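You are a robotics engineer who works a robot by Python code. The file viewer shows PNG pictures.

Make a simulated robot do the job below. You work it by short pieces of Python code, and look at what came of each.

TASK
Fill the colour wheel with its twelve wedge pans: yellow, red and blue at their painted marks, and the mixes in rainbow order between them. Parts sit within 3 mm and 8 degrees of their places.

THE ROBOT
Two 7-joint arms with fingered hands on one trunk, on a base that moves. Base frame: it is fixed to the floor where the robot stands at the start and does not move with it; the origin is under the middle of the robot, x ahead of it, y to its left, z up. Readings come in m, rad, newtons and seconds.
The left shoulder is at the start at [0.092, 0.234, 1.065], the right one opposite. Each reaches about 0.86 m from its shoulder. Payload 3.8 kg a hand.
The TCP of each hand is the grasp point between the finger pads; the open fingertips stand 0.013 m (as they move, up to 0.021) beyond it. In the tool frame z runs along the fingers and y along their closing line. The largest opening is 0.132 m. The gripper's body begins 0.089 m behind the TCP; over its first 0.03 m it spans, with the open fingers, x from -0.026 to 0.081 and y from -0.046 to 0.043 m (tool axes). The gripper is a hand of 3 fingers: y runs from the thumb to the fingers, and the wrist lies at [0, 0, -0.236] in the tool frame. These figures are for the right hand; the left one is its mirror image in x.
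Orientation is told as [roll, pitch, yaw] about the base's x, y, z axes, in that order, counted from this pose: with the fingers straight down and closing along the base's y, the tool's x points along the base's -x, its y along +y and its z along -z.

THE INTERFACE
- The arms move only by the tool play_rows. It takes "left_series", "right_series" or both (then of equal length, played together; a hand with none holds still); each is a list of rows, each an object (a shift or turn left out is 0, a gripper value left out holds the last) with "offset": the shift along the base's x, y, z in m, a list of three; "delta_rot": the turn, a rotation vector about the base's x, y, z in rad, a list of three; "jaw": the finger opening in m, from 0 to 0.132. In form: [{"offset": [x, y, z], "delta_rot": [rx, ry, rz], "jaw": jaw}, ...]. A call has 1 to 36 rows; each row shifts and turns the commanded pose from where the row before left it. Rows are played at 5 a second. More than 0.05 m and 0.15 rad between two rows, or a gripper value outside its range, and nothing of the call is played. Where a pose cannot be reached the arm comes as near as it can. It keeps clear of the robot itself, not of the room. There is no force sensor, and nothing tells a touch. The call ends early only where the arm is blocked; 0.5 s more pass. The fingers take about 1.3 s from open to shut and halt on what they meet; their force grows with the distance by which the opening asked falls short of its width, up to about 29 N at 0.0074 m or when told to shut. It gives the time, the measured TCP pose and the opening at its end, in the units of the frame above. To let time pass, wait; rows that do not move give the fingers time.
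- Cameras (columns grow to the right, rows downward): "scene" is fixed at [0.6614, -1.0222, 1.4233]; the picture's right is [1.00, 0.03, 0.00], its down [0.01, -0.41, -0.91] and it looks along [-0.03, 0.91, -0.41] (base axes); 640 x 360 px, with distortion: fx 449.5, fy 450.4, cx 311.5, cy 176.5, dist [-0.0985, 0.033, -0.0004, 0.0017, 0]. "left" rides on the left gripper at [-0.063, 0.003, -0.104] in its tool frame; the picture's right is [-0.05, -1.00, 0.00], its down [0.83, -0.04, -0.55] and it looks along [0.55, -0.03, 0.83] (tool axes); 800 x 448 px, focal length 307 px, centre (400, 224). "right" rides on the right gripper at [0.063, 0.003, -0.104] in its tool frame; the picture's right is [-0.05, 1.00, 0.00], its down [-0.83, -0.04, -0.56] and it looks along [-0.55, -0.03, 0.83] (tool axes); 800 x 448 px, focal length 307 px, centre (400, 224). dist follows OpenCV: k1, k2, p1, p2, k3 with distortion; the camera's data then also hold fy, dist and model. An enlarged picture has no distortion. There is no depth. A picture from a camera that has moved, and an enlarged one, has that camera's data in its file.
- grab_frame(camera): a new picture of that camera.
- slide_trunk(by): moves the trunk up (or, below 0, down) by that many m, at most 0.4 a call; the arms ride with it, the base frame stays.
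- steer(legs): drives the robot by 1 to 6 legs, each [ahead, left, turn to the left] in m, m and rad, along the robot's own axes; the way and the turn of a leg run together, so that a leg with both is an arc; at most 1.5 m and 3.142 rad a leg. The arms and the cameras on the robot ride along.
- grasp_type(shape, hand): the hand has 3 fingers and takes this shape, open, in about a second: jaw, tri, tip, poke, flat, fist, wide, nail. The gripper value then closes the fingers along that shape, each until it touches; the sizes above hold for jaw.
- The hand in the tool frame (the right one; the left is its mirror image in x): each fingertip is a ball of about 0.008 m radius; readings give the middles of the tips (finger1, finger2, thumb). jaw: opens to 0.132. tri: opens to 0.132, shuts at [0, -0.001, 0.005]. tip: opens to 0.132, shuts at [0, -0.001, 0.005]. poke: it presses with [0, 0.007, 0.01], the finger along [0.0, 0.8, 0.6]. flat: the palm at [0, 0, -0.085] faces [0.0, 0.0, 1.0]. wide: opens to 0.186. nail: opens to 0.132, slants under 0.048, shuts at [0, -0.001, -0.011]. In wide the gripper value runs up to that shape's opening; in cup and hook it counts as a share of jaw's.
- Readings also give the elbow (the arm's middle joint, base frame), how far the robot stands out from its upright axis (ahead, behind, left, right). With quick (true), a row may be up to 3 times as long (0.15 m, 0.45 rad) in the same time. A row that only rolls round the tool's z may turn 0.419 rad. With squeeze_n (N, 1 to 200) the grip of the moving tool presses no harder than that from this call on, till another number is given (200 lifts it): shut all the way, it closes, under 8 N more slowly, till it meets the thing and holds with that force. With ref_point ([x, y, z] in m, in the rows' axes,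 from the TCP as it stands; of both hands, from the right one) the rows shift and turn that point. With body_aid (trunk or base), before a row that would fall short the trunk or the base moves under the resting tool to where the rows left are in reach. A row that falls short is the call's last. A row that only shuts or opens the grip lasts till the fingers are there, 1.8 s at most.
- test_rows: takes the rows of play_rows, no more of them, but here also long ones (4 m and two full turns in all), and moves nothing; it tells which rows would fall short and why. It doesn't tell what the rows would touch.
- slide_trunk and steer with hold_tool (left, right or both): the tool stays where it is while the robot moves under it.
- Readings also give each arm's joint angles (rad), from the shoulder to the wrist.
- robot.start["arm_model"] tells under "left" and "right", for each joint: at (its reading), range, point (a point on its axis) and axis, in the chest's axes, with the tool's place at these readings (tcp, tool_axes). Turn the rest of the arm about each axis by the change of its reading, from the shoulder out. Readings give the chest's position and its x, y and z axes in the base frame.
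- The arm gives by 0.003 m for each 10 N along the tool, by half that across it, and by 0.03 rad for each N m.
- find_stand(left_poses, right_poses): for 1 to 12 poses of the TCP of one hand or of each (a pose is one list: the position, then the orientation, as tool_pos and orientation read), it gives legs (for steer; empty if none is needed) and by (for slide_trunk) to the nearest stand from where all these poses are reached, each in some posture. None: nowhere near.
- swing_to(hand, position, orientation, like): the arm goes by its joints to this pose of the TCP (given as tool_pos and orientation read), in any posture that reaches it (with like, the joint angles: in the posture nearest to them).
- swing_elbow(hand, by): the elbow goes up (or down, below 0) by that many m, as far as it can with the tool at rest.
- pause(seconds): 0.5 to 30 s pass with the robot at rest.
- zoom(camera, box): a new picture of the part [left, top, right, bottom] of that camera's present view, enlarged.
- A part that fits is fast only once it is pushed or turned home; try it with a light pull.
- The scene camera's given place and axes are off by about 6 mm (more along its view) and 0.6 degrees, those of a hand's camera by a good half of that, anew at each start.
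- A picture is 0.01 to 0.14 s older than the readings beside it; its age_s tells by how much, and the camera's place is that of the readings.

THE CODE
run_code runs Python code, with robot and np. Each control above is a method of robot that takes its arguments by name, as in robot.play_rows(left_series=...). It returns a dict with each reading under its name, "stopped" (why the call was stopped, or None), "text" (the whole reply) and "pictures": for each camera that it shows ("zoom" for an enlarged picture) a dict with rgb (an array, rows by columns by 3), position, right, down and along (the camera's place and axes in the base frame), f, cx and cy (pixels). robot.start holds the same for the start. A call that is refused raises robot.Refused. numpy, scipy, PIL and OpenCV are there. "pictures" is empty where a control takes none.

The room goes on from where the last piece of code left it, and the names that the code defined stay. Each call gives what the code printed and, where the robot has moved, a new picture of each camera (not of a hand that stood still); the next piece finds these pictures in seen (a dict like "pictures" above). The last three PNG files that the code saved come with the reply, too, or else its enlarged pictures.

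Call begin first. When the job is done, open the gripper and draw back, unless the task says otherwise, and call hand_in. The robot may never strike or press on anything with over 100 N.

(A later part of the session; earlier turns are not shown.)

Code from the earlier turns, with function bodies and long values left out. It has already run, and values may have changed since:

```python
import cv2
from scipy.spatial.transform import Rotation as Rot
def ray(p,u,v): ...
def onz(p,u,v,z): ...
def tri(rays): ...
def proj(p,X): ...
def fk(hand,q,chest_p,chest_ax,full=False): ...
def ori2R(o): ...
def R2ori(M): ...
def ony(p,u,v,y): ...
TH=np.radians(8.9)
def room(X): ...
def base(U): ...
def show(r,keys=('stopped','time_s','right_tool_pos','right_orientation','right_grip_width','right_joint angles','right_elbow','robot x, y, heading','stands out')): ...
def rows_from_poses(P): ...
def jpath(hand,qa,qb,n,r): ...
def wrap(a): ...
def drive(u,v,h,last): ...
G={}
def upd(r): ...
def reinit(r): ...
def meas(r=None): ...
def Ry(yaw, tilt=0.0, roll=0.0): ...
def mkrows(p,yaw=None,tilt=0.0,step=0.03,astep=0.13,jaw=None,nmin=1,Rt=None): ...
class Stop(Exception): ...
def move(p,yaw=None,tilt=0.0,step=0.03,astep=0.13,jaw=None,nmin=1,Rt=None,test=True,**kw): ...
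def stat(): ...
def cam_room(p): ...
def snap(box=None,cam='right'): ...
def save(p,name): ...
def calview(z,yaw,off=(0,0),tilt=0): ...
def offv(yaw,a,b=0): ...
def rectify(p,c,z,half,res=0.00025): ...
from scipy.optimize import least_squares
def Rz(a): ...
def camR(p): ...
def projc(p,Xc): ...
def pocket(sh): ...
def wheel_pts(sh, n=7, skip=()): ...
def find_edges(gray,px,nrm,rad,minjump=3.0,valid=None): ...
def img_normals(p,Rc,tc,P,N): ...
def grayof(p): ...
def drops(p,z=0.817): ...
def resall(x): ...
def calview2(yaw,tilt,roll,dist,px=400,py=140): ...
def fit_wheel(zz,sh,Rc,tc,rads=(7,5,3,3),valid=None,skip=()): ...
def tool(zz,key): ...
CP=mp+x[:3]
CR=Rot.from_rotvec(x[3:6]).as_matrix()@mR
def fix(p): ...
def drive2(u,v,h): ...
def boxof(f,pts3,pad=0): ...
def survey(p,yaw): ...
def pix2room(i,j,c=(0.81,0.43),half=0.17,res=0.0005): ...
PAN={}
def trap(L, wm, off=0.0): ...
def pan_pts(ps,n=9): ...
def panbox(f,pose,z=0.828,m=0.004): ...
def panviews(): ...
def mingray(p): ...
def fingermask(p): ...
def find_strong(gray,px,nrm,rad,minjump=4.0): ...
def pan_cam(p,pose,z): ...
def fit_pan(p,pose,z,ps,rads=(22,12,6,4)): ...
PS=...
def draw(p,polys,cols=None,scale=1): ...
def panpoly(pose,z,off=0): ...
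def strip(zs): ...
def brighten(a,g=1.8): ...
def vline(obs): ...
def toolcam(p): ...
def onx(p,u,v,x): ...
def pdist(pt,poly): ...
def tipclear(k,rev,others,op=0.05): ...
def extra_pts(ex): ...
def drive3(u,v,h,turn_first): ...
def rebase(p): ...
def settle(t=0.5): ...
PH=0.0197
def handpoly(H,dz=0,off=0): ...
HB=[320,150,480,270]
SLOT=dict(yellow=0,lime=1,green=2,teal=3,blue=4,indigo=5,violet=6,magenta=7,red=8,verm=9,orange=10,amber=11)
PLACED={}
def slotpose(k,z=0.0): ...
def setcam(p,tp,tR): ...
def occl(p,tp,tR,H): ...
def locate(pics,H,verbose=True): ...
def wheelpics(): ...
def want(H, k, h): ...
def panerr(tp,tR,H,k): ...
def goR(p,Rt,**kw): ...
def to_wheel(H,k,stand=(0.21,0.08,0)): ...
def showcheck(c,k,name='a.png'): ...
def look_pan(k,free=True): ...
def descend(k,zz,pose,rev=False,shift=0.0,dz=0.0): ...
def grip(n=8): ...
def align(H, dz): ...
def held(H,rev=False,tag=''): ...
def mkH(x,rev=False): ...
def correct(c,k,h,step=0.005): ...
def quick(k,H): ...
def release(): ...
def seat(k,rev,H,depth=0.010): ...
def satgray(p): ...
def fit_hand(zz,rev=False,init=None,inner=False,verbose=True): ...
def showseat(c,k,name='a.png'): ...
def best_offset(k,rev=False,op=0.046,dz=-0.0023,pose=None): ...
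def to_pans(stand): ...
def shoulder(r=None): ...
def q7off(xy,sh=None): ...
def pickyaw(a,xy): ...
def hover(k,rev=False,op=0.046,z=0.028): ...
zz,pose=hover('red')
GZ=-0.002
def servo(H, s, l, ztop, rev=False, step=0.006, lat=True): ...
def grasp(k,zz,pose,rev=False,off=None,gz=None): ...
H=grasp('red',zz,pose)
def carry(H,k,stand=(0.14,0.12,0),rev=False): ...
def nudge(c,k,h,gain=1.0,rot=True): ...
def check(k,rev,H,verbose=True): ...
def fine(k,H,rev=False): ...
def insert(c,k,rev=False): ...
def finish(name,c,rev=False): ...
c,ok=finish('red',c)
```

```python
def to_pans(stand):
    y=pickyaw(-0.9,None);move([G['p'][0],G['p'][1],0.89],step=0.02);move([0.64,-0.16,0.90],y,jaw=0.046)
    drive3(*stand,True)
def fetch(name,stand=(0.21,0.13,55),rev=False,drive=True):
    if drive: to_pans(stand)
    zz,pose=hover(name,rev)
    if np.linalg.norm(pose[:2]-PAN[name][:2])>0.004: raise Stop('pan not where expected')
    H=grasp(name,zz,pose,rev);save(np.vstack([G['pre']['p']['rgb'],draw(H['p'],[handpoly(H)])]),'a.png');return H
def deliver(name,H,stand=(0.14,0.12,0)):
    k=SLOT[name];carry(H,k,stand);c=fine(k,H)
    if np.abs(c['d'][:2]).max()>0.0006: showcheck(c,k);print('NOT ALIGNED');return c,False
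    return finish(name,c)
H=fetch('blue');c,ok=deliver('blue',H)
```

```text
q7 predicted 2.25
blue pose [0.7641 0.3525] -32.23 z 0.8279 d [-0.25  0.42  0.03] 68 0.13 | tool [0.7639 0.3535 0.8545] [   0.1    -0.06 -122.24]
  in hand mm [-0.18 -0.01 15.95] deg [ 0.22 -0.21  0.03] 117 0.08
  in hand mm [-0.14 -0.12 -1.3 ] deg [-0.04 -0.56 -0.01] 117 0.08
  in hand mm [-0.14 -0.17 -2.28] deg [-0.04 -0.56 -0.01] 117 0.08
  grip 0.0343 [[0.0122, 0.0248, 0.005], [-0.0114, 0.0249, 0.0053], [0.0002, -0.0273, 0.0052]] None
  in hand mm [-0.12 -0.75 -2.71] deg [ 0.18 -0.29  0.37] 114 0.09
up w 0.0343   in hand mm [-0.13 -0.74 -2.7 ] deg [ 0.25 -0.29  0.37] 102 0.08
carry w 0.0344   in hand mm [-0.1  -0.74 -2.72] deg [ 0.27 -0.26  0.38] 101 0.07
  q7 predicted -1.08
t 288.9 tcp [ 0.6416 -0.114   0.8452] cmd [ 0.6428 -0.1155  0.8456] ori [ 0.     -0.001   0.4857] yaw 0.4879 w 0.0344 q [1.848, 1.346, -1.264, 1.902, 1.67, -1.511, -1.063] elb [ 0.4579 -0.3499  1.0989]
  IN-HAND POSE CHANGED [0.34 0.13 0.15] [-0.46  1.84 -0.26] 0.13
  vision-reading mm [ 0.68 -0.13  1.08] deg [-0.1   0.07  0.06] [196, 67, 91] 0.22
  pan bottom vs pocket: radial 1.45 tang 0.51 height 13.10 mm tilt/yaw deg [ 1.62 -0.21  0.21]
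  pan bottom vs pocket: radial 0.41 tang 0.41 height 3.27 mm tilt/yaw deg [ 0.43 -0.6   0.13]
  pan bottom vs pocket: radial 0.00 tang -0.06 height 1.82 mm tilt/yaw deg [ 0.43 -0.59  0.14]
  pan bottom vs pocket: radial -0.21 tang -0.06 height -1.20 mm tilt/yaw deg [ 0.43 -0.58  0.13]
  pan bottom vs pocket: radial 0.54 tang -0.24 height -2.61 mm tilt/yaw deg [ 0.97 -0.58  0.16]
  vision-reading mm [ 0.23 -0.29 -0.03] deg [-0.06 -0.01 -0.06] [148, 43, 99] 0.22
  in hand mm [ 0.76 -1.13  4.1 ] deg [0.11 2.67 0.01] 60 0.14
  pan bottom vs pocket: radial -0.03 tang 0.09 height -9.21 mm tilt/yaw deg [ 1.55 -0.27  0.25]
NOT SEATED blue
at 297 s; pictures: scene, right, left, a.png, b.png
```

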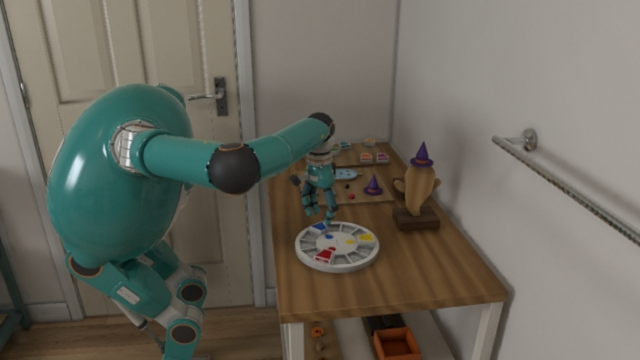

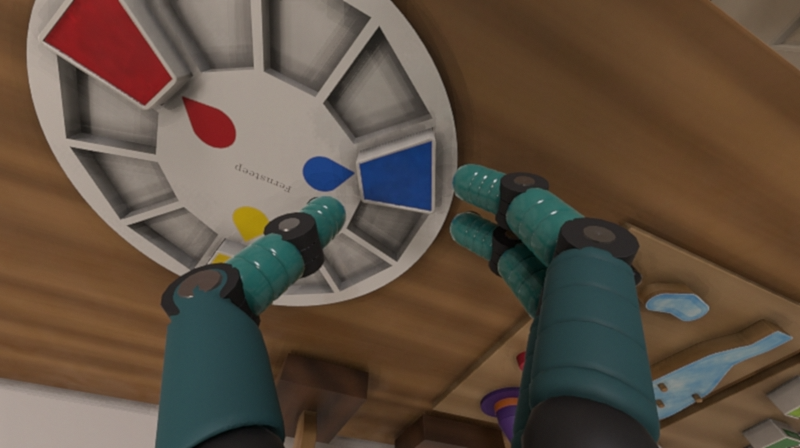

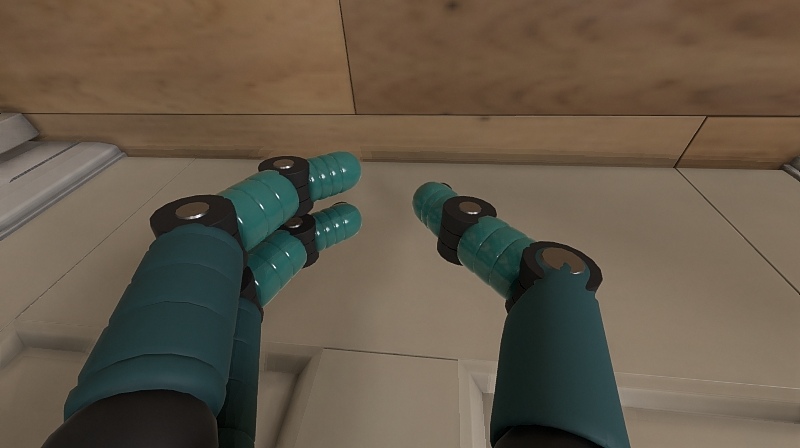

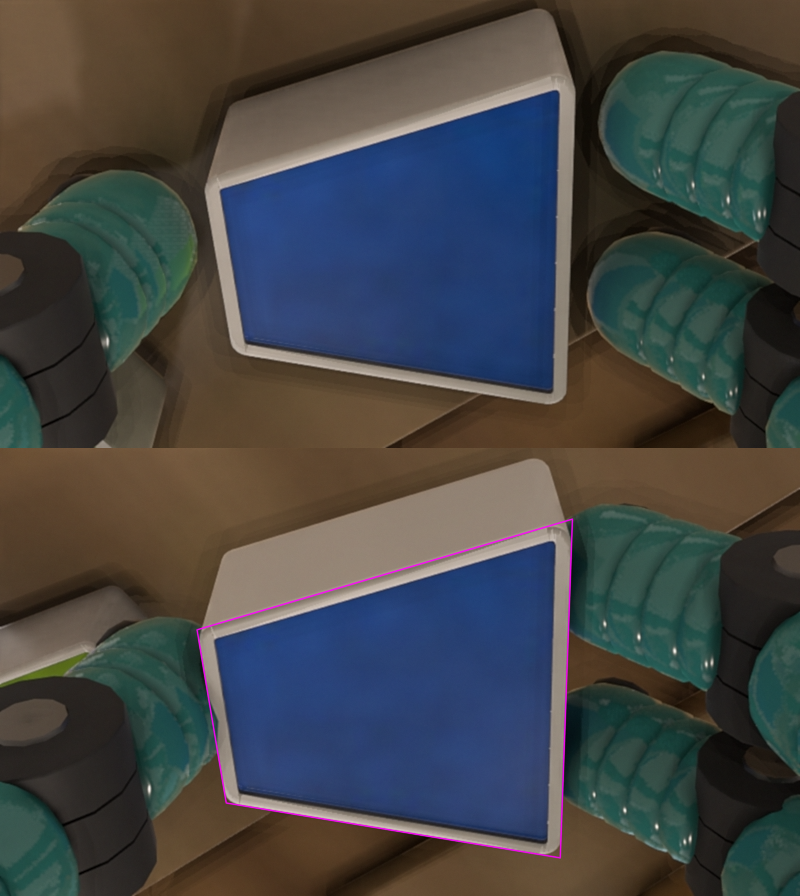

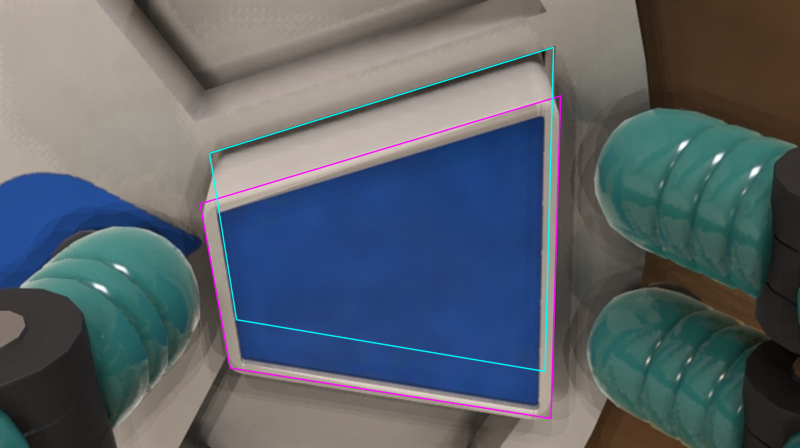

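```python
def chroma_edges(p,Rc,tc,P,N,rad):
    # paint boundary by the paint's own colour direction
    a,n=img_normals(p,Rc,tc,P,N);im=cv2.GaussianBlur(p['rgb'].astype(np.float32),(0,0),0.8)
    c=projc(p,tc[None])[0];col=np.median(im[int(c[1])-25:int(c[1])+25,int(c[0])-25:int(c[0])+25].reshape(-1,3),0)
    w=np.array([1.0,0.92,0.85]);w/=np.linalg.norm(w);d=col-(col@w)*w;d/=np.linalg.norm(d)
    g=-(im@d);g=g*100/abs(col@d)
    e,ok=find_strong(g,a,n,rad,minjump=8);return e,n,ok
def fit_col(p,x,rev=False,pd=0.001):
    P,N,E=pan_pts(PS,15);P,N,E=P[E>=4].copy(),N[E>=4],E[E>=4];x=np.array(x)
    for rad in(10,6,5):
        h=mkH(x,rev);cp=h['R'].T@(CP-h['t']);Q=P.copy();Q[((cp-P)*N).sum(1)>0,2]=-pd
        Rc,tc=CR.T@h['R'],CR.T@(x[:3]-CP);e,n,ok=chroma_edges(p,Rc,tc,Q,N,rad)
        def res(y):
            return ((projc(p,Q[ok]@(CR.T@mkH(y,rev)['R']).T+CR.T@(y[:3]-CP))-e[ok])*n[ok]).sum(1)
        s=least_squares(res,x,loss='cauchy',f_scale=0.5,x_scale=[.001]*3+[.02]*3);x=s.x
    return x,np.median(np.abs(s.fun)),ok.sum()
def px_(x): return (x[:3]*1000).round(2),np.degrees(x[3:]).round(2)
for nm,h in[('pre',G['pre']),('up',H),('seat',c['H'])]:
    for pd in(0.001,):
        x,m,n=fit_col(h['p'],h['x'],pd=pd);print(nm,pd,*px_(h['x']),'->',*px_(x),round(m,2),n)
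panerr(c['tp'],c['tR'],mkH(x),4)
```

```text
pre 0.001 [-0.14 -0.17 -2.28] [-0.04 -0.56 -0.01] -> [ 0.06 -0.16 -2.81] [-0.03 -0.57 -0.03] 0.06 60
up 0.001 [-0.13 -0.74 -2.7 ] [ 0.25 -0.29  0.37] -> [ 0.08 -0.73 -3.25] [ 0.14 -0.32  0.35] 0.04 60
seat 0.001 [ 0.76 -1.13  4.1 ] [0.11 2.67 0.01] -> [ 0.88 -1.11  3.52] [0.41 1.25 0.14] 0.05 60
  pan bottom vs pocket: radial -0.12 tang -0.27 height -8.64 mm tilt/yaw deg [0.13 0.03 0.12]
at 297 s; pictures: none, as the robot has not moved
```

```python
_fit_hand=fit_hand
G['cb']=np.r_[-0.0002,0,0.00054,0,0,0]
def fit_hand(zz,rev=False,init=None,inner=False,verbose=True):
    h=_fit_hand(zz,rev,init,inner,verbose and not inner)
    if inner:
        x,m,n=fit_col(h['p'],h['x'],rev);x=x+G['cb'];h=dict(mkH(x,rev),m=m,p=h['p'],n=n)
        if verbose: print('  in hand (colour)',*px_(x),round(m,2),n)
    return h
def fetch(name,stand=(0.21,0.13,55),rev=False,drive=True):
    if drive: to_pans(stand)
    zz,pose=hover(name,rev)
    if np.linalg.norm(pose[:2]-PAN[name][:2])>0.004: raise Stop('pan not where expected')
    H=grasp(name,zz,pose,rev);save(np.vstack([G['pre']['p']['rgb'],draw(H['p'],[handpoly(H)])]),'a.png')
    x,m,n=fit_col(G['pre']['p'],G['pre']['x'],rev);G['cb']=G['pre']['x']-x;print('  colour bias',*px_(G['cb']))
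    return H
print(best_offset('lime'))
H=fetch('lime');c,ok=deliver('lime',H)
```

```text
(np.float64(3.53), np.float64(0.0), 0, 9, np.float64(3.53))
  q7 predicted -1.26
lime pose [0.7006 0.3549] 181.33 z 0.8295 d [ 0.03  0.01 -0.07] 61 0.11 | tool [0.6999 0.3558 0.8572] [ 0.06 -0.09 91.22]
  in hand mm [-0.39  0.18 16.06] deg [ 0.09 -0.19 -0.18] 117 0.13
  in hand mm [-0.24  0.14 -1.34] deg [ 0.13 -0.5  -0.21] 120 0.2
  grip 0.0354 [[0.0116, 0.0251, 0.0056], [-0.0116, 0.0249, 0.0049], [0.0003, -0.0275, 0.0041]] None
  in hand mm [-0.19 -0.89 -1.56] deg [ 0.18 -0.4   0.63] 115 0.21
up w 0.0353   in hand mm [-0.27 -0.9  -1.58] deg [-0.06  0.02  0.6 ] 115 0.21
  colour bias [-0.12  0.01  0.46] [ 0.15 -0.64 -0.01]
carry w 0.0353   in hand mm [-0.26 -0.9  -1.59] deg [0.02 0.02 0.61] 115 0.2
  q7 predicted 0.18
t 324.6 tcp [ 0.7408 -0.1467  0.8467] cmd [ 0.7409 -0.1459  0.8467] ori [-0.004  -0.001  -1.0693] yaw -1.0788 w 0.035 q [1.892, 1.185, -1.295, 1.415, 1.663, -1.55, 0.169] elb [ 0.4905 -0.3073  1.0892]
  vision-reading mm [-0.64 -0.22 -0.36] deg [ 0.07  0.04 -0.02] [201, 49, 55] 0.22
  pan bottom vs pocket: radial -1.05 tang -0.31 height 12.93 mm tilt/yaw deg [-0.49  0.29  0.46]
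  pan bottom vs pocket: radial 0.41 tang -0.01 height 2.60 mm tilt/yaw deg [-0.48  0.28 -0.01]
  pan bottom vs pocket: radial 0.39 tang -0.04 height 2.61 mm tilt/yaw deg [-0.48  0.26 -0.02]
  pan bottom vs pocket: radial 0.39 tang -0.01 height 2.57 mm tilt/yaw deg [-0.47  0.26 -0.02]
  pan bottom vs pocket: radial -1.04 tang -0.36 height 2.46 mm tilt/yaw deg [-0.47  0.25 -0.04]
  pan bottom vs pocket: radial -0.37 tang 0.55 height 2.35 mm tilt/yaw deg [-0.47  0.28 -0.01]
  pan bottom vs pocket: radial 0.48 tang 0.00 height 2.26 mm tilt/yaw deg [-0.48  0.28 -0.01]
  pan bottom vs pocket: radial 0.45 tang -0.00 height 2.24 mm tilt/yaw deg [-0.47  0.27 -0.01]
  pan bottom vs pocket: radial 0.44 tang -0.02 height 2.27 mm tilt/yaw deg [-0.47  0.26 -0.02]
  IN-HAND POSE CHANGED [-0.06  0.49  0.22] [ 0.36  0.48 -0.14] 0.09
  pan bottom vs pocket: radial 0.24 tang 0.19 height -1.74 mm tilt/yaw deg [0.01 0.64 0.14]
NOT RELEASED
at 334 s; pictures: scene, right, a.png
```

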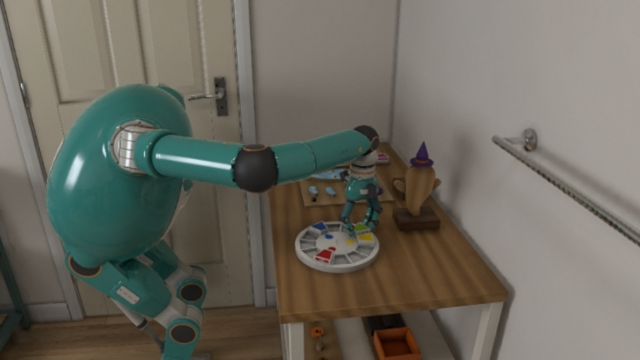

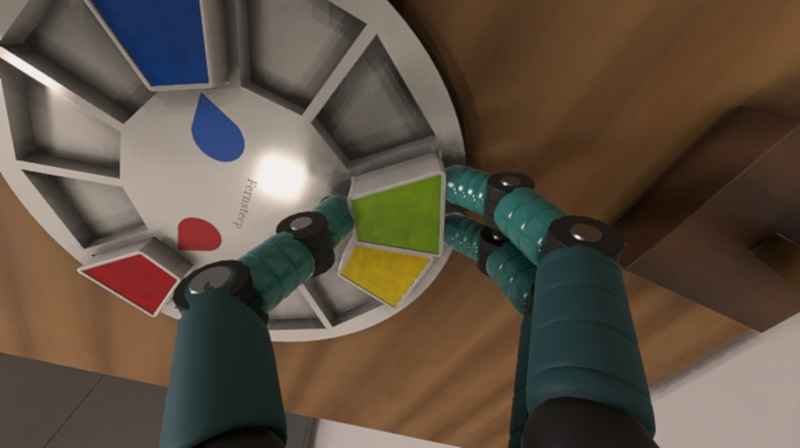

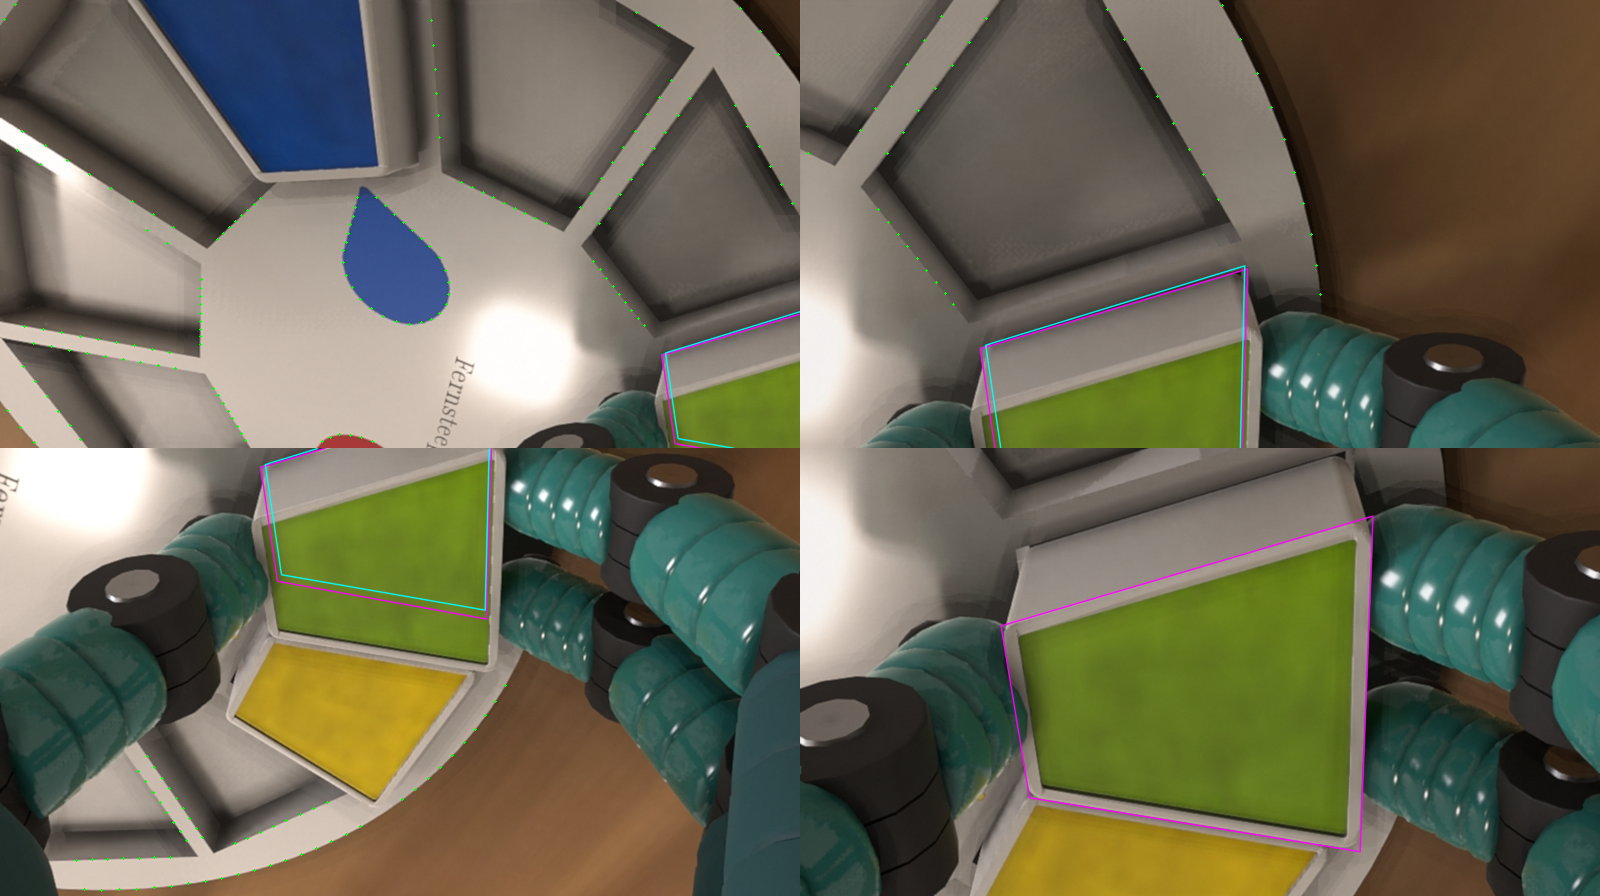

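```python
def pushed(c): return c['dx'][2]<-0.0008 or np.abs(c['dx'][3:]).max()>0.035
def insert(c,k,rev=False):
    depth=min(0.0052+c['H']['t'][2],0.0045)
    if c['d'][2]>-0.0005:
        move(G['p']+[0,0,-c['d'][2]-0.0008],Rt=G['R'],step=0.0012);settle();c=check(k,rev,c['H'],False)
        if pushed(c): return c,False
    move(G['p']+[0,0,-c['d'][2]-depth],Rt=G['R'],step=0.001);settle();c=check(k,rev,c['H'],False)
    return c,(not pushed(c) and c['d'][2]<-0.0018 and np.abs(c['d'][:2]).max()<0.0009)
def fine(k,H,rev=False):
    c=check(k,rev,H);nudge(c,k,0.0022)
    for i in range(8):
        c=check(k,rev,c['H'],False);d=c['d']
        if np.abs(d[:2]).max()<0.00035+0.00003*i and abs(c['a'][2])<0.01 and np.abs(c['a'][:2]).max()<0.016: return c
        nudge(c,k,0.002 if abs(d[2]-0.002)>0.0008 else d[2],gain=0.65)
    return check(k,rev,c['H'],False)
c,ok=finish('lime',c)
```

```text
pan bottom vs pocket: radial 0.23 tang 0.11 height -3.77 mm tilt/yaw deg [0.07 0.62 0.15]
  vision-reading mm [ 0.33 -0.74  0.49] deg [ 0.03 -0.03  0.  ] [149, 47, 55] 0.2
  in hand (colour) [-0.57 -0.8   3.89] [-0.04 -1.    1.08] 0.07 60
  pan bottom vs pocket: radial 0.11 tang -0.42 height -8.91 mm tilt/yaw deg [-0.85  0.12 -0.5 ]
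SEATED lime
at 339 s; pictures: scene, right, b.png
```

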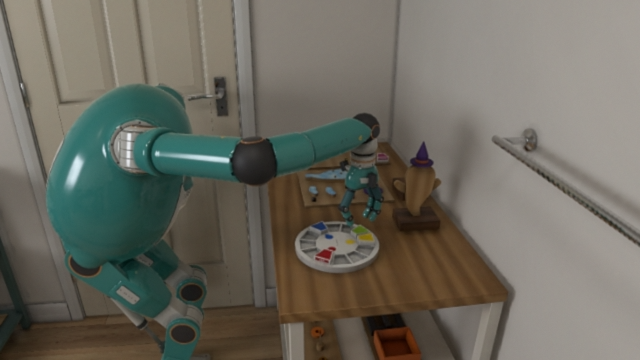

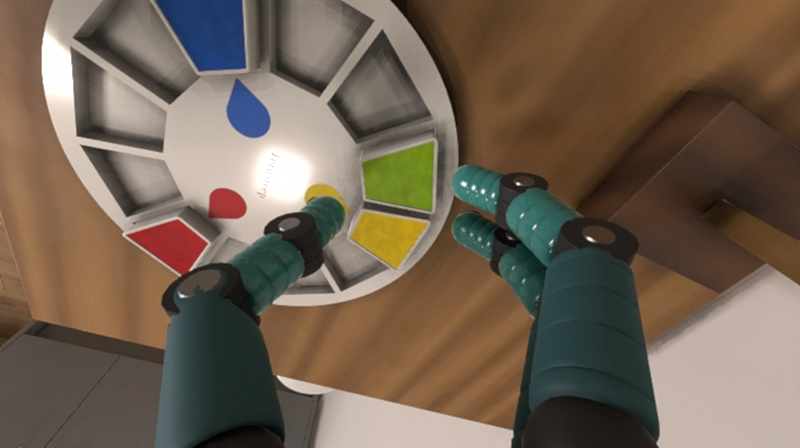

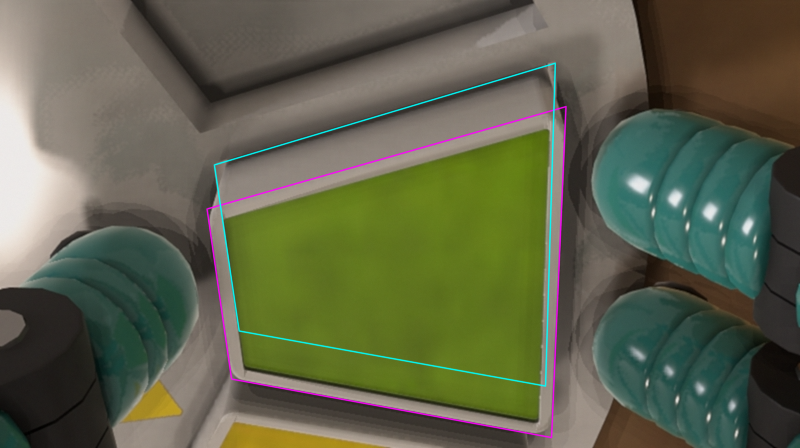

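```python
def fetch(name,stand=(0.21,0.13,55),rev=False,drive=True):
    if drive: to_pans(stand)
    zz,pose=hover(name,rev)
    if np.linalg.norm(pose[:2]-PAN[name][:2])>0.004: raise Stop('pan not where expected')
    H=grasp(name,zz,pose,rev);save(np.vstack([G['pre']['p']['rgb'],draw(H['p'],[handpoly(H)])]),'a.png')
    x,m,n=fit_col(G['pre']['p'],G['pre']['x'],rev);print('  colour bias',*px_(G['pre']['x']-x),round(m,2))
    return H
G['cb']=np.r_[-0.00018,0,0.0005,0,0,0]
H=fetch('green');c,ok=deliver('green',H)
```

```text
q7 predicted -1.43
green pose [0.7717 0.4256] 177.82 z 0.8281 d [ 0.16 -0.45 -0.03] 72 0.13 | tool [0.7688 0.4241 0.8546] [-0.1   0.17 88.03]
  in hand mm [ 0.08  0.98 15.63] deg [-0.02 -0.52 -0.31] 120 0.13
  in hand mm [ 1.   -0.24 -2.68] deg [-0.06 -0.47 -0.33] 120 0.14
  grip 0.0364 [[0.0111, 0.025, 0.0052], [-0.0126, 0.0259, 0.0053], [0.0002, -0.0261, 0.0041]] None
  in hand mm [ 0.99  0.03 -3.23] deg [ 0.69 -1.07 -0.65] 120 0.13
up w 0.0364   in hand mm [ 1.    0.03 -3.22] deg [ 0.74 -1.13 -0.65] 120 0.17
  colour bias [-0.1   0.02  0.33] [ 0.1  -0.46 -0.02] 0.05
carry w 0.0364   in hand mm [ 0.89  0.03 -3.22] deg [ 0.61 -0.76 -0.66] 120 0.14
  q7 predicted -0.19
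t 365.1 tcp [ 0.7153 -0.1215  0.8462] cmd [ 0.7159 -0.1196  0.8451] ori [ 0.009   0.018  -0.5773] yaw -0.5769 w 0.0338 q [1.862, 1.21, -1.248, 1.564, 1.663, -1.555, -0.199] elb [ 0.4882 -0.3135  1.085 ]
  IN-HAND POSE CHANGED [-0.54 -0.91  0.76] [-1.12  1.76 -0.01] 0.08
  vision-reading mm [-0.05  0.47 -0.2 ] deg [ 0.06 -0.02  0.05] [177, 49, 25] 0.28
  pan bottom vs pocket: radial -1.96 tang -0.23 height 12.87 mm tilt/yaw deg [ 1.62 -0.9   0.03]
  IN-HAND POSE CHANGED [ 0.03  0.58 -0.18] [ 0.87 -0.31  0.25] 0.08
  pan bottom vs pocket: radial 1.30 tang 0.20 height 2.52 mm tilt/yaw deg [-0.17  0.41 -0.29]
  pan bottom vs pocket: radial 0.31 tang -0.34 height 2.37 mm tilt/yaw deg [-0.67  0.32 -0.26]
  pan bottom vs pocket: radial 0.18 tang -0.43 height -1.54 mm tilt/yaw deg [-0.67  0.33 -0.24]
  pan bottom vs pocket: radial -0.26 tang 0.29 height -2.70 mm tilt/yaw deg [-0.84  0.4  -0.18]
  vision-reading mm [-0.2  -0.67  0.56] deg [-0.01  0.08  0.04] [139, 37, 19] 0.24
  in hand (colour) [ 0.23 -0.45  4.1 ] [ 0.31  0.4  -0.98] 0.07 60
  pan bottom vs pocket: radial -0.24 tang 0.23 height -9.22 mm tilt/yaw deg [-0.12  0.23  0.26]
SEATED green
at 374 s; pictures: scene, right, a.png, b.png
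```

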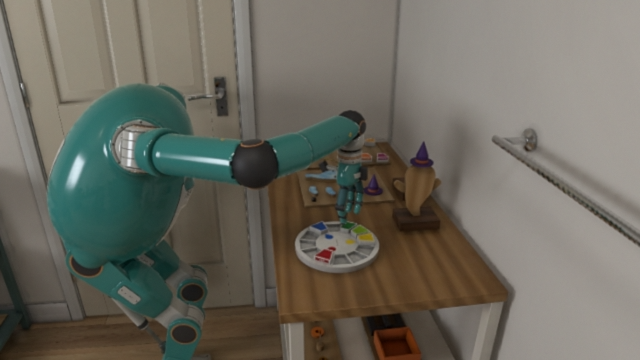

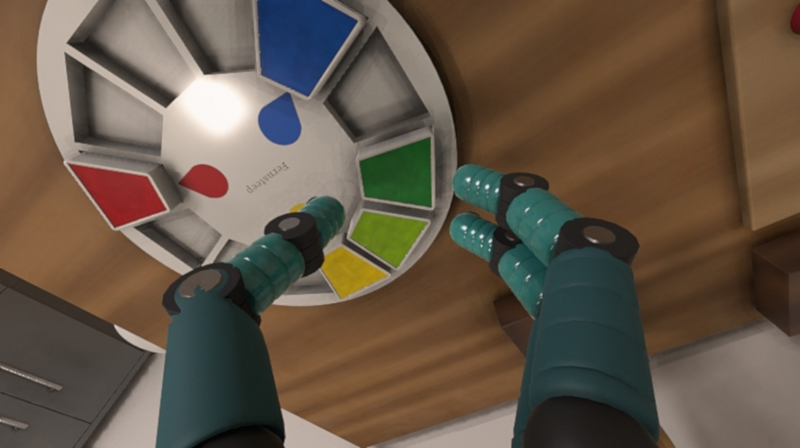

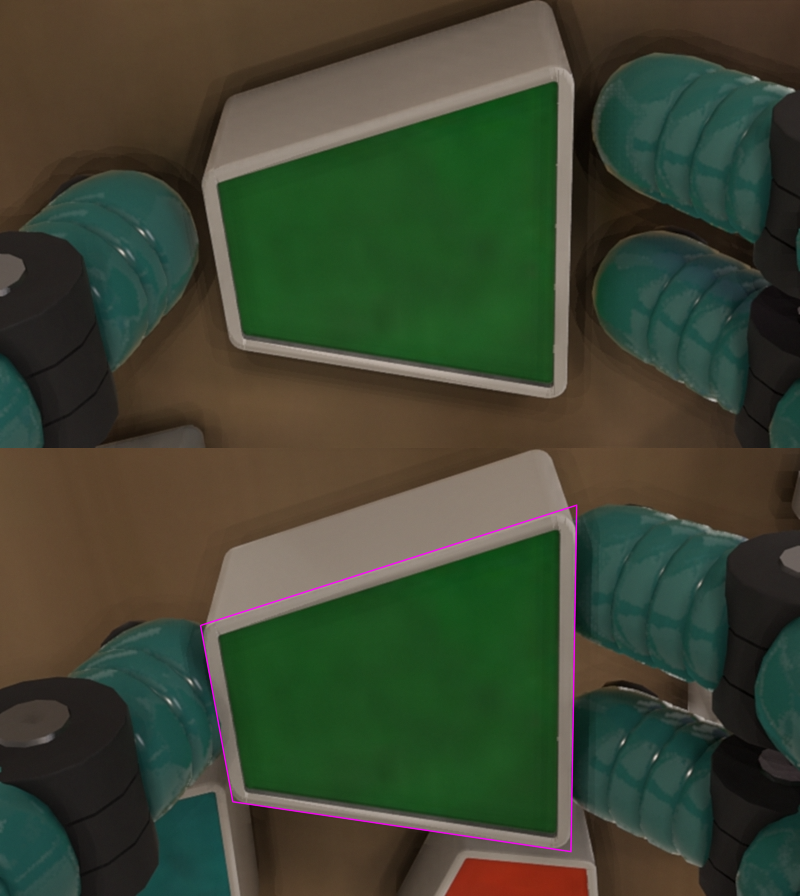

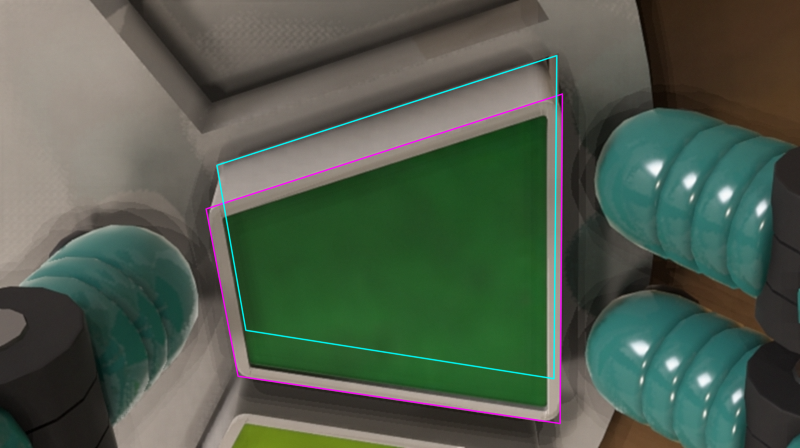

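```python
def grip(n=8):
    r=upd(robot.play_rows(right_series=[{'jaw':0.032},{},{},{}],squeeze_n=n));print('  grip',r['right_grip_width'],r['right_fingertips'],r['stopped']);return r
def held(H,rev=False,tag=''):
    w=G['r']['right_grip_width'];print(tag,'w',w,end=' ')
    h=fit_hand(snap(HB),rev,H['x'])
    if h['m']>0.5 or h['n']<70 or np.abs(h['t']-H['t']).max()>0.002: raise Stop('pan lost or shifted')
    return h
H=fetch('teal',(0.18,0.17,50));stat()
```

```text
q7 predicted 2.69
teal pose [0.8201 0.4857] -78.87 z 0.8275 d [-0.35 -0.55  0.04] 71 0.14 | tool [0.8187 0.4842 0.8545] [  -0.09   -0.17 -168.74]
  in hand mm [-0.06  0.32 16.5 ] deg [ 0.16 -0.71  0.18] 118 0.1
  in hand mm [-0.88 -0.09 -1.42] deg [ 0.12 -0.57  0.19] 111 0.09
  grip 0.0364 [[0.0119, 0.026, 0.0055], [-0.012, 0.0264, 0.0049], [-0.0002, -0.0258, 0.0041]] None
  in hand mm [-0.94  0.15 -2.12] deg [ 0.94 -0.7   0.08] 111 0.12
up w 0.0364   in hand mm [-0.95  0.15 -2.1 ] deg [ 0.94 -0.69  0.07] 106 0.14
  colour bias [-0.09  0.01  0.37] [ 0.08 -0.01 -0.01] 0.05
t 393.4 tcp [0.822  0.4854 0.8668] cmd [0.8201 0.4854 0.866 ] ori [ 0.      0.005  -2.9433] yaw -2.9474 w 0.0364 q [1.993, 1.044, -1.377, 1.054, 1.693, -1.573, 2.695] elb [0.7175 0.2051 1.0987]
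at 393 s; pictures: scene, right, left, a.png
```

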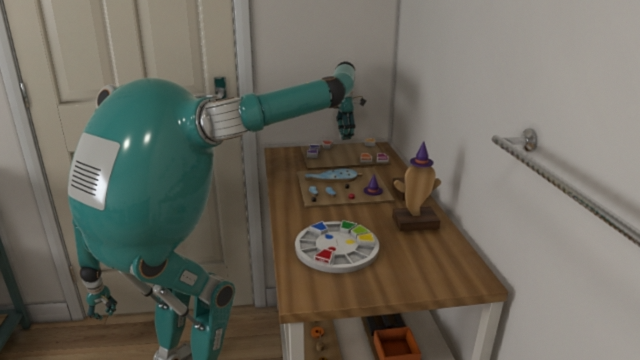

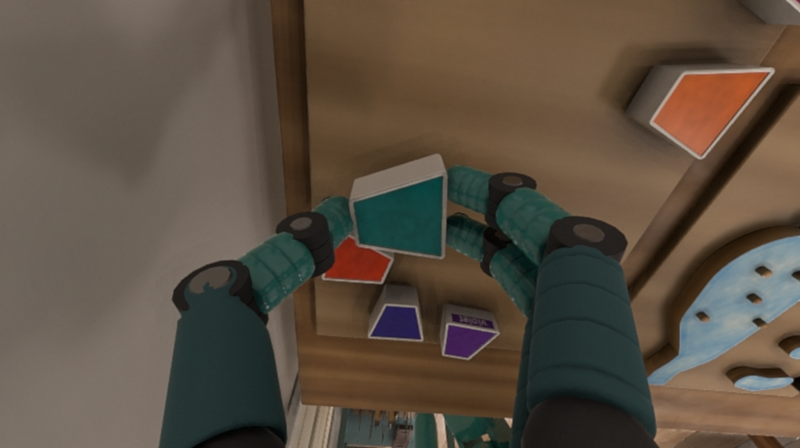

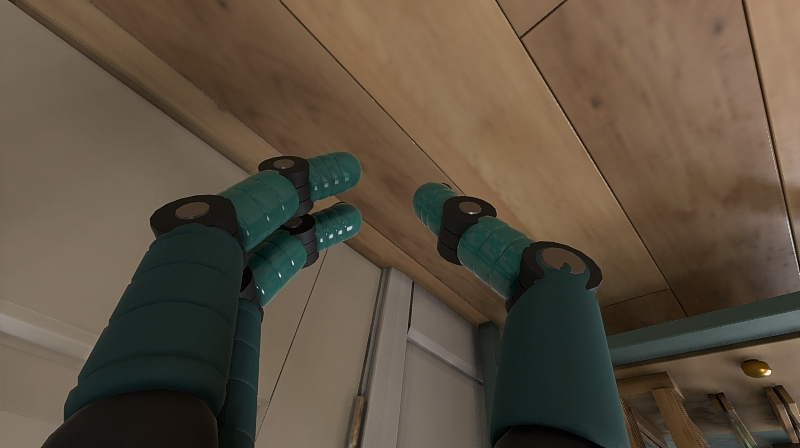

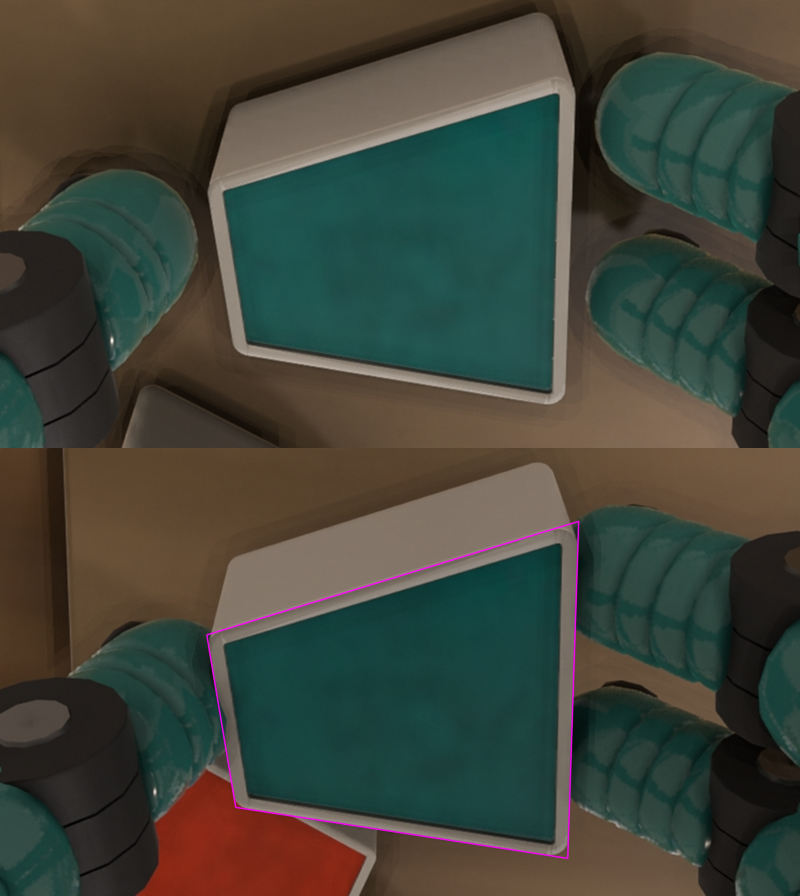

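```python
c,ok=deliver('teal',H)
```

```text
carry w 0.0364   in hand mm [-0.89  0.13 -2.13] deg [ 1.03 -0.67  0.14] 101 0.09
  q7 predicted -0.62
t 406.1 tcp [ 0.6789 -0.1075  0.847 ] cmd [ 0.6786 -0.1081  0.8462] ori [ 0.015   0.012  -0.0423] yaw -0.0407 w 0.0342 q [1.838, 1.243, -1.223, 1.724, 1.66, -1.552, -0.618] elb [ 0.4756 -0.3249  1.0836]
  IN-HAND POSE CHANGED [ 0.19 -0.47  0.83] [-0.7   0.76  0.15] 0.07
  vision-reading mm [-0.79 -0.35 -0.33] deg [-0.05 -0.03  0.09] [167, 39, 16] 0.24
  pan bottom vs pocket: radial -0.10 tang 1.29 height 12.26 mm tilt/yaw deg [ 0.71 -0.56 -0.21]
  pan bottom vs pocket: radial -0.21 tang 0.14 height 1.67 mm tilt/yaw deg [ 0.2  -1.09 -0.23]
  pan bottom vs pocket: radial -0.07 tang -0.02 height 2.03 mm tilt/yaw deg [ 0.23 -0.28 -0.23]
  pan bottom vs pocket: radial -0.20 tang -0.01 height -0.63 mm tilt/yaw deg [ 0.28 -0.29 -0.23]
  pan bottom vs pocket: radial 0.15 tang -0.07 height -3.62 mm tilt/yaw deg [ 0.29 -0.28 -0.23]
  vision-reading mm [-0.36  0.01  0.15] deg [-0.05 -0.03  0.05] [143, 30, 24] 0.25
  in hand (colour) [-0.81 -0.41  4.44] [ 0.54 -0.19  0.48] 0.05 60
  pan bottom vs pocket: radial 0.02 tang -0.21 height -9.17 mm tilt/yaw deg [ 0.03  0.02 -0.48]
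SEATED teal
at 414 s; pictures: scene, right, left, b.png
```

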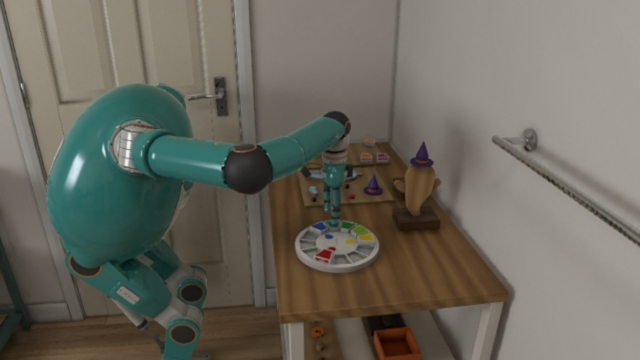

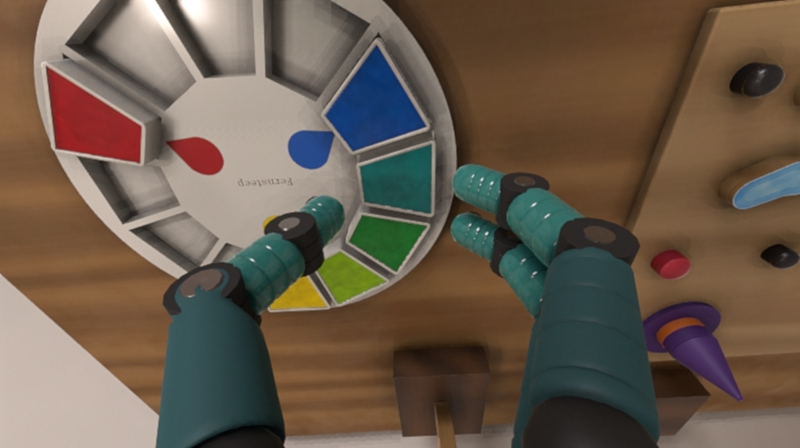

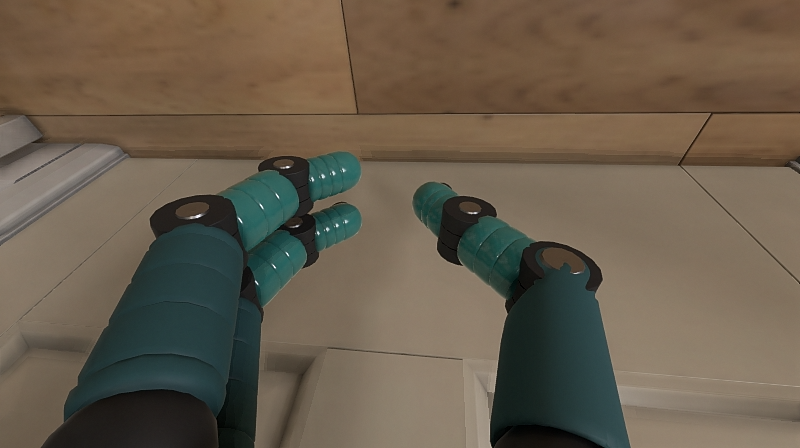

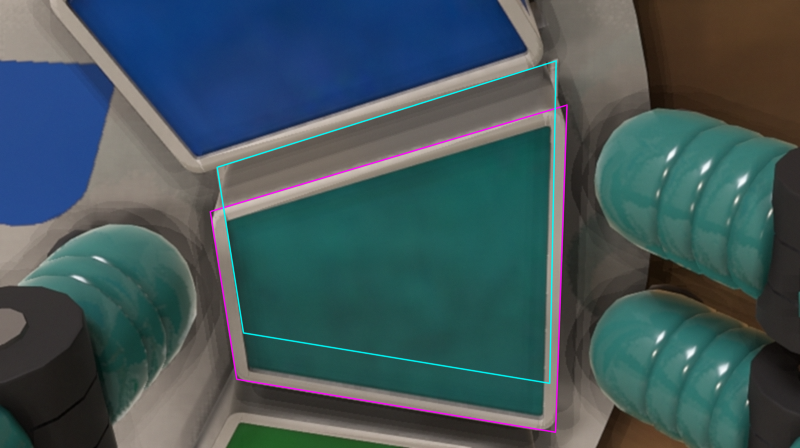

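```python
H=fetch('indigo');c,ok=deliver('indigo',H)
```

```text
q7 predicted -1.32
indigo pose [0.7066 0.4704] 181.9 z 0.8279 d [0.43 0.08 0.01] 72 0.16 | tool [0.7056 0.4697 0.8549] [-0.03 -0.16 91.81]
  in hand mm [ 0.07  0.74 16.78] deg [-0.06 -0.1  -0.06] 120 0.09
  in hand mm [-0.06 -0.53 -1.52] deg [-0.04 -0.1  -0.05] 120 0.09
  grip 0.0352 [[0.0122, 0.0252, 0.0045], [-0.0128, 0.0262, 0.0049], [0.0004, -0.0256, 0.0037]] None
  in hand mm [-0.17  0.31 -2.  ] deg [ 0.98  0.56 -0.2 ] 115 0.1
up w 0.0352   in hand mm [-0.2   0.31 -1.97] deg [ 0.95  0.59 -0.21] 108 0.09
  colour bias [-0.22  0.03  0.46] [ 0.16 -0.34  0.05] 0.06
carry w 0.0348   in hand mm [-0.21  0.29 -1.98] deg [ 0.96  0.6  -0.22] 110 0.11
  q7 predicted -1.60
t 439.5 tcp [ 0.6155 -0.1422  0.8474] cmd [ 0.616  -0.1416  0.8463] ori [ 0.021  -0.015   0.9987] yaw 1.0013 w 0.0361 q [1.71, 1.449, -1.115, 1.99, 1.681, -1.531, -1.613] elb [ 0.4188 -0.373   1.0897]
  IN-HAND POSE CHANGED [ 0.12 -0.67 -0.25] [-1.65 -1.42 -0.04] 0.07
  vision-reading mm [-0.07 -0.38  0.19] deg [-0.01 -0.11 -0.01] [197, 45, 8] 0.25
  pan bottom vs pocket: radial 0.16 tang 0.95 height 14.34 mm tilt/yaw deg [-1.71 -1.76 -0.11]
  pan bottom vs pocket: radial -0.80 tang 0.76 height 1.81 mm tilt/yaw deg [0.77 0.05 0.  ]
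  pan bottom vs pocket: radial -0.55 tang -0.34 height 1.75 mm tilt/yaw deg [ 0.6   0.48 -0.04]
  pan bottom vs pocket: radial 0.27 tang 0.10 height 1.65 mm tilt/yaw deg [ 0.59  0.56 -0.04]
  pan bottom vs pocket: radial -0.16 tang 1.02 height -0.61 mm tilt/yaw deg [ 0.58  0.49 -0.01]
  pan bottom vs pocket: radial -0.46 tang -0.08 height -2.88 mm tilt/yaw deg [0.63 0.42 0.01]
  vision-reading mm [-0.03 -0.17  0.2 ] deg [-0.06 -0.05 -0.03] [149, 33, 10] 0.23
  in hand (colour) [-0.03  0.06  4.21] [-1.31 -0.67 -0.17] 0.1 60
  pan bottom vs pocket: radial -0.27 tang -0.03 height -9.14 mm tilt/yaw deg [ 0.15 -0.38 -0.25]
SEATED indigo
at 449 s; pictures: scene, right, left, a.png, b.png
```

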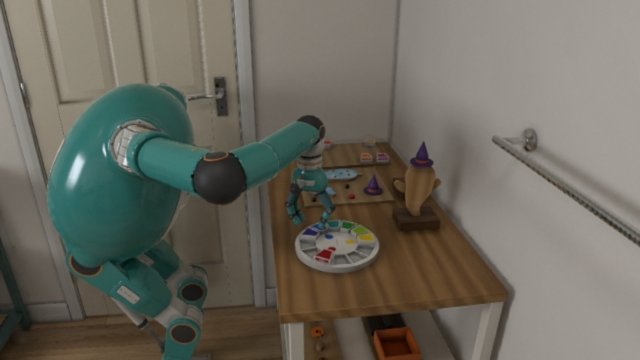

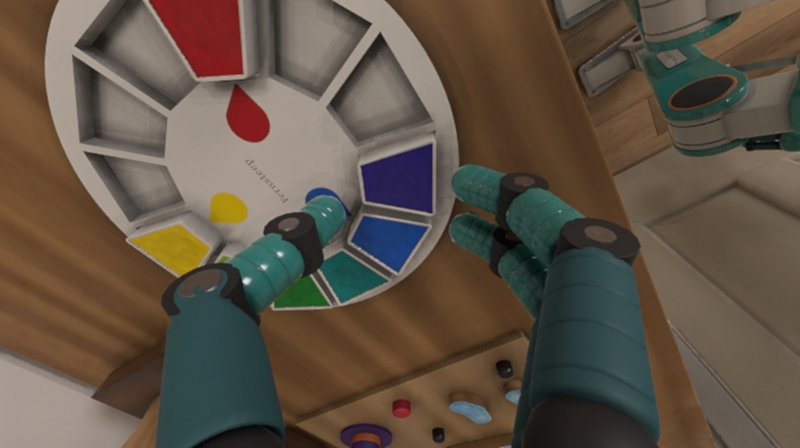

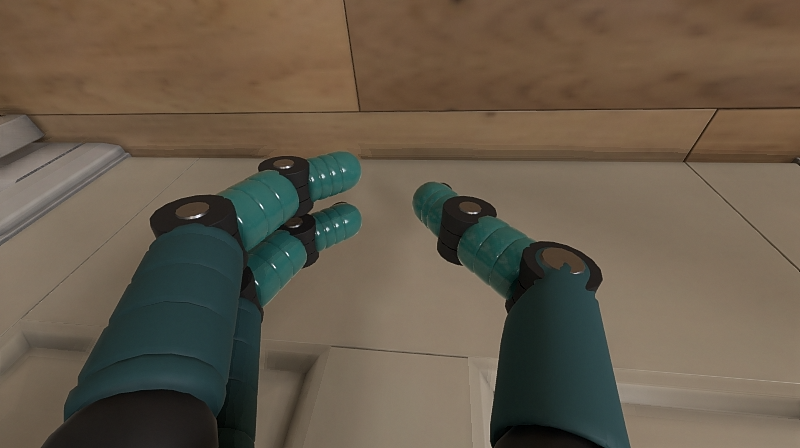

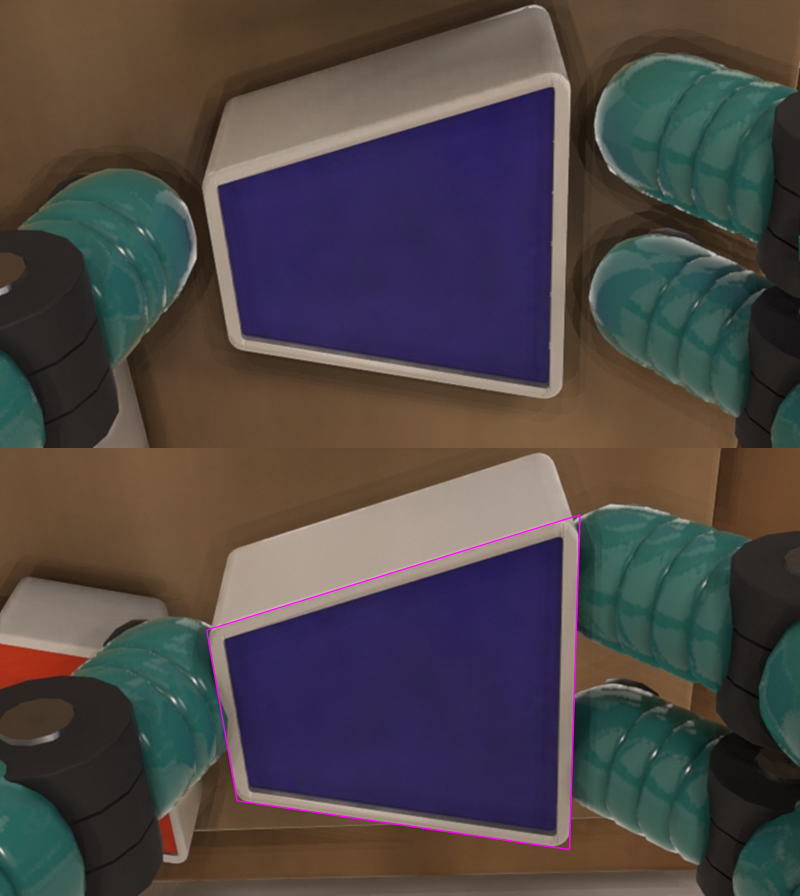

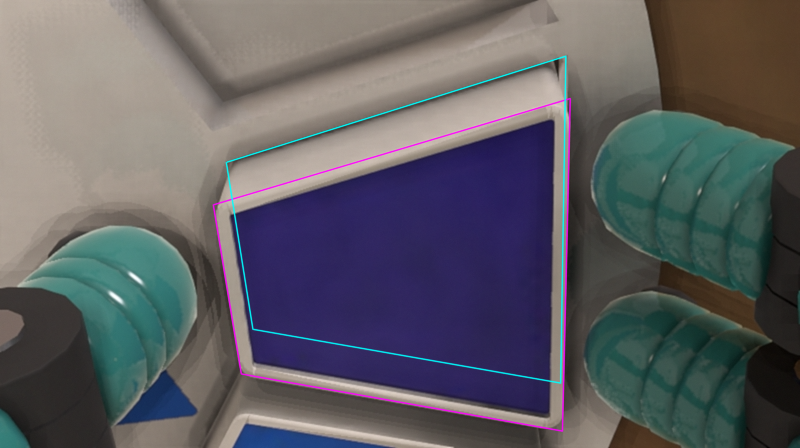

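```python
H=fetch('violet');c,ok=deliver('violet',H)
```

```text
q7 predicted 2.07
violet pose [0.6901 0.4152] -7.28 z 0.8282 d [ 0.53 -0.99  0.06] 71 0.17 | tool [0.6909 0.4173 0.8551] [ -0.16  -0.23 -97.46]
  in hand mm [ 0.6   0.87 17.44] deg [-0.02 -0.65 -0.12] 109 0.06
  in hand mm [-0.24 -0.9  -2.04] deg [-0.06 -0.58 -0.11] 106 0.09
  grip 0.0362 [[0.0123, 0.0258, 0.0045], [-0.0121, 0.0256, 0.0049], [-0.0004, -0.0256, 0.004]] None
  in hand mm [-0.4   0.09 -2.45] deg [ 0.89  0.98 -0.25] 102 0.08
up w 0.0361   in hand mm [-0.4   0.09 -2.44] deg [ 0.93  0.98 -0.23] 102 0.1
  colour bias [-0.19 -0.    0.52] [0.17 0.05 0.06] 0.05
carry w 0.0361   in hand mm [-0.39  0.08 -2.44] deg [ 0.91  1.   -0.23] 102 0.11
  q7 predicted -2.20
t 482.8 tcp [ 0.606  -0.18    0.8471] cmd [ 0.6048 -0.1771  0.8459] ori [ 0.011  -0.018   1.5227] yaw 1.5244 w 0.0359 q [1.663, 1.527, -1.101, 2.002, 1.691, -1.51, -2.22] elb [ 0.3966 -0.3944  1.0945]
  IN-HAND POSE CHANGED [ 0.24 -0.01  0.16] [-0.11 -0.99  0.12] 0.06
  vision-reading mm [ 0.11 -0.48 -0.34] deg [-0.11  0.01  0.03] [177, 49, 7] 0.32
  pan bottom vs pocket: radial -0.46 tang 2.34 height 13.49 mm tilt/yaw deg [-0.95  0.11 -0.25]
  pan bottom vs pocket: radial -0.83 tang -0.10 height 2.37 mm tilt/yaw deg [-0.23  0.1  -0.3 ]
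  pan bottom vs pocket: radial 0.12 tang -0.07 height 3.46 mm tilt/yaw deg [-0.2   0.08 -0.31]
  pan bottom vs pocket: radial 0.06 tang -0.25 height -2.68 mm tilt/yaw deg [-0.23  0.13 -0.29]
  pan bottom vs pocket: radial 0.14 tang 0.45 height -2.68 mm tilt/yaw deg [-0.61  0.12 -0.14]
  vision-reading mm [-0.4   0.19  0.76] deg [ 0.01 -0.08 -0.04] [135, 34, 13] 0.2
  in hand (colour) [-0.74 -0.03  4.18] [0.89 0.06 0.18] 0.06 60
  pan bottom vs pocket: radial 0.07 tang 0.16 height -9.12 mm tilt/yaw deg [-0.15  0.17 -0.58]
SEATED violet
at 491 s; pictures: scene, right, left, a.png, b.png
```

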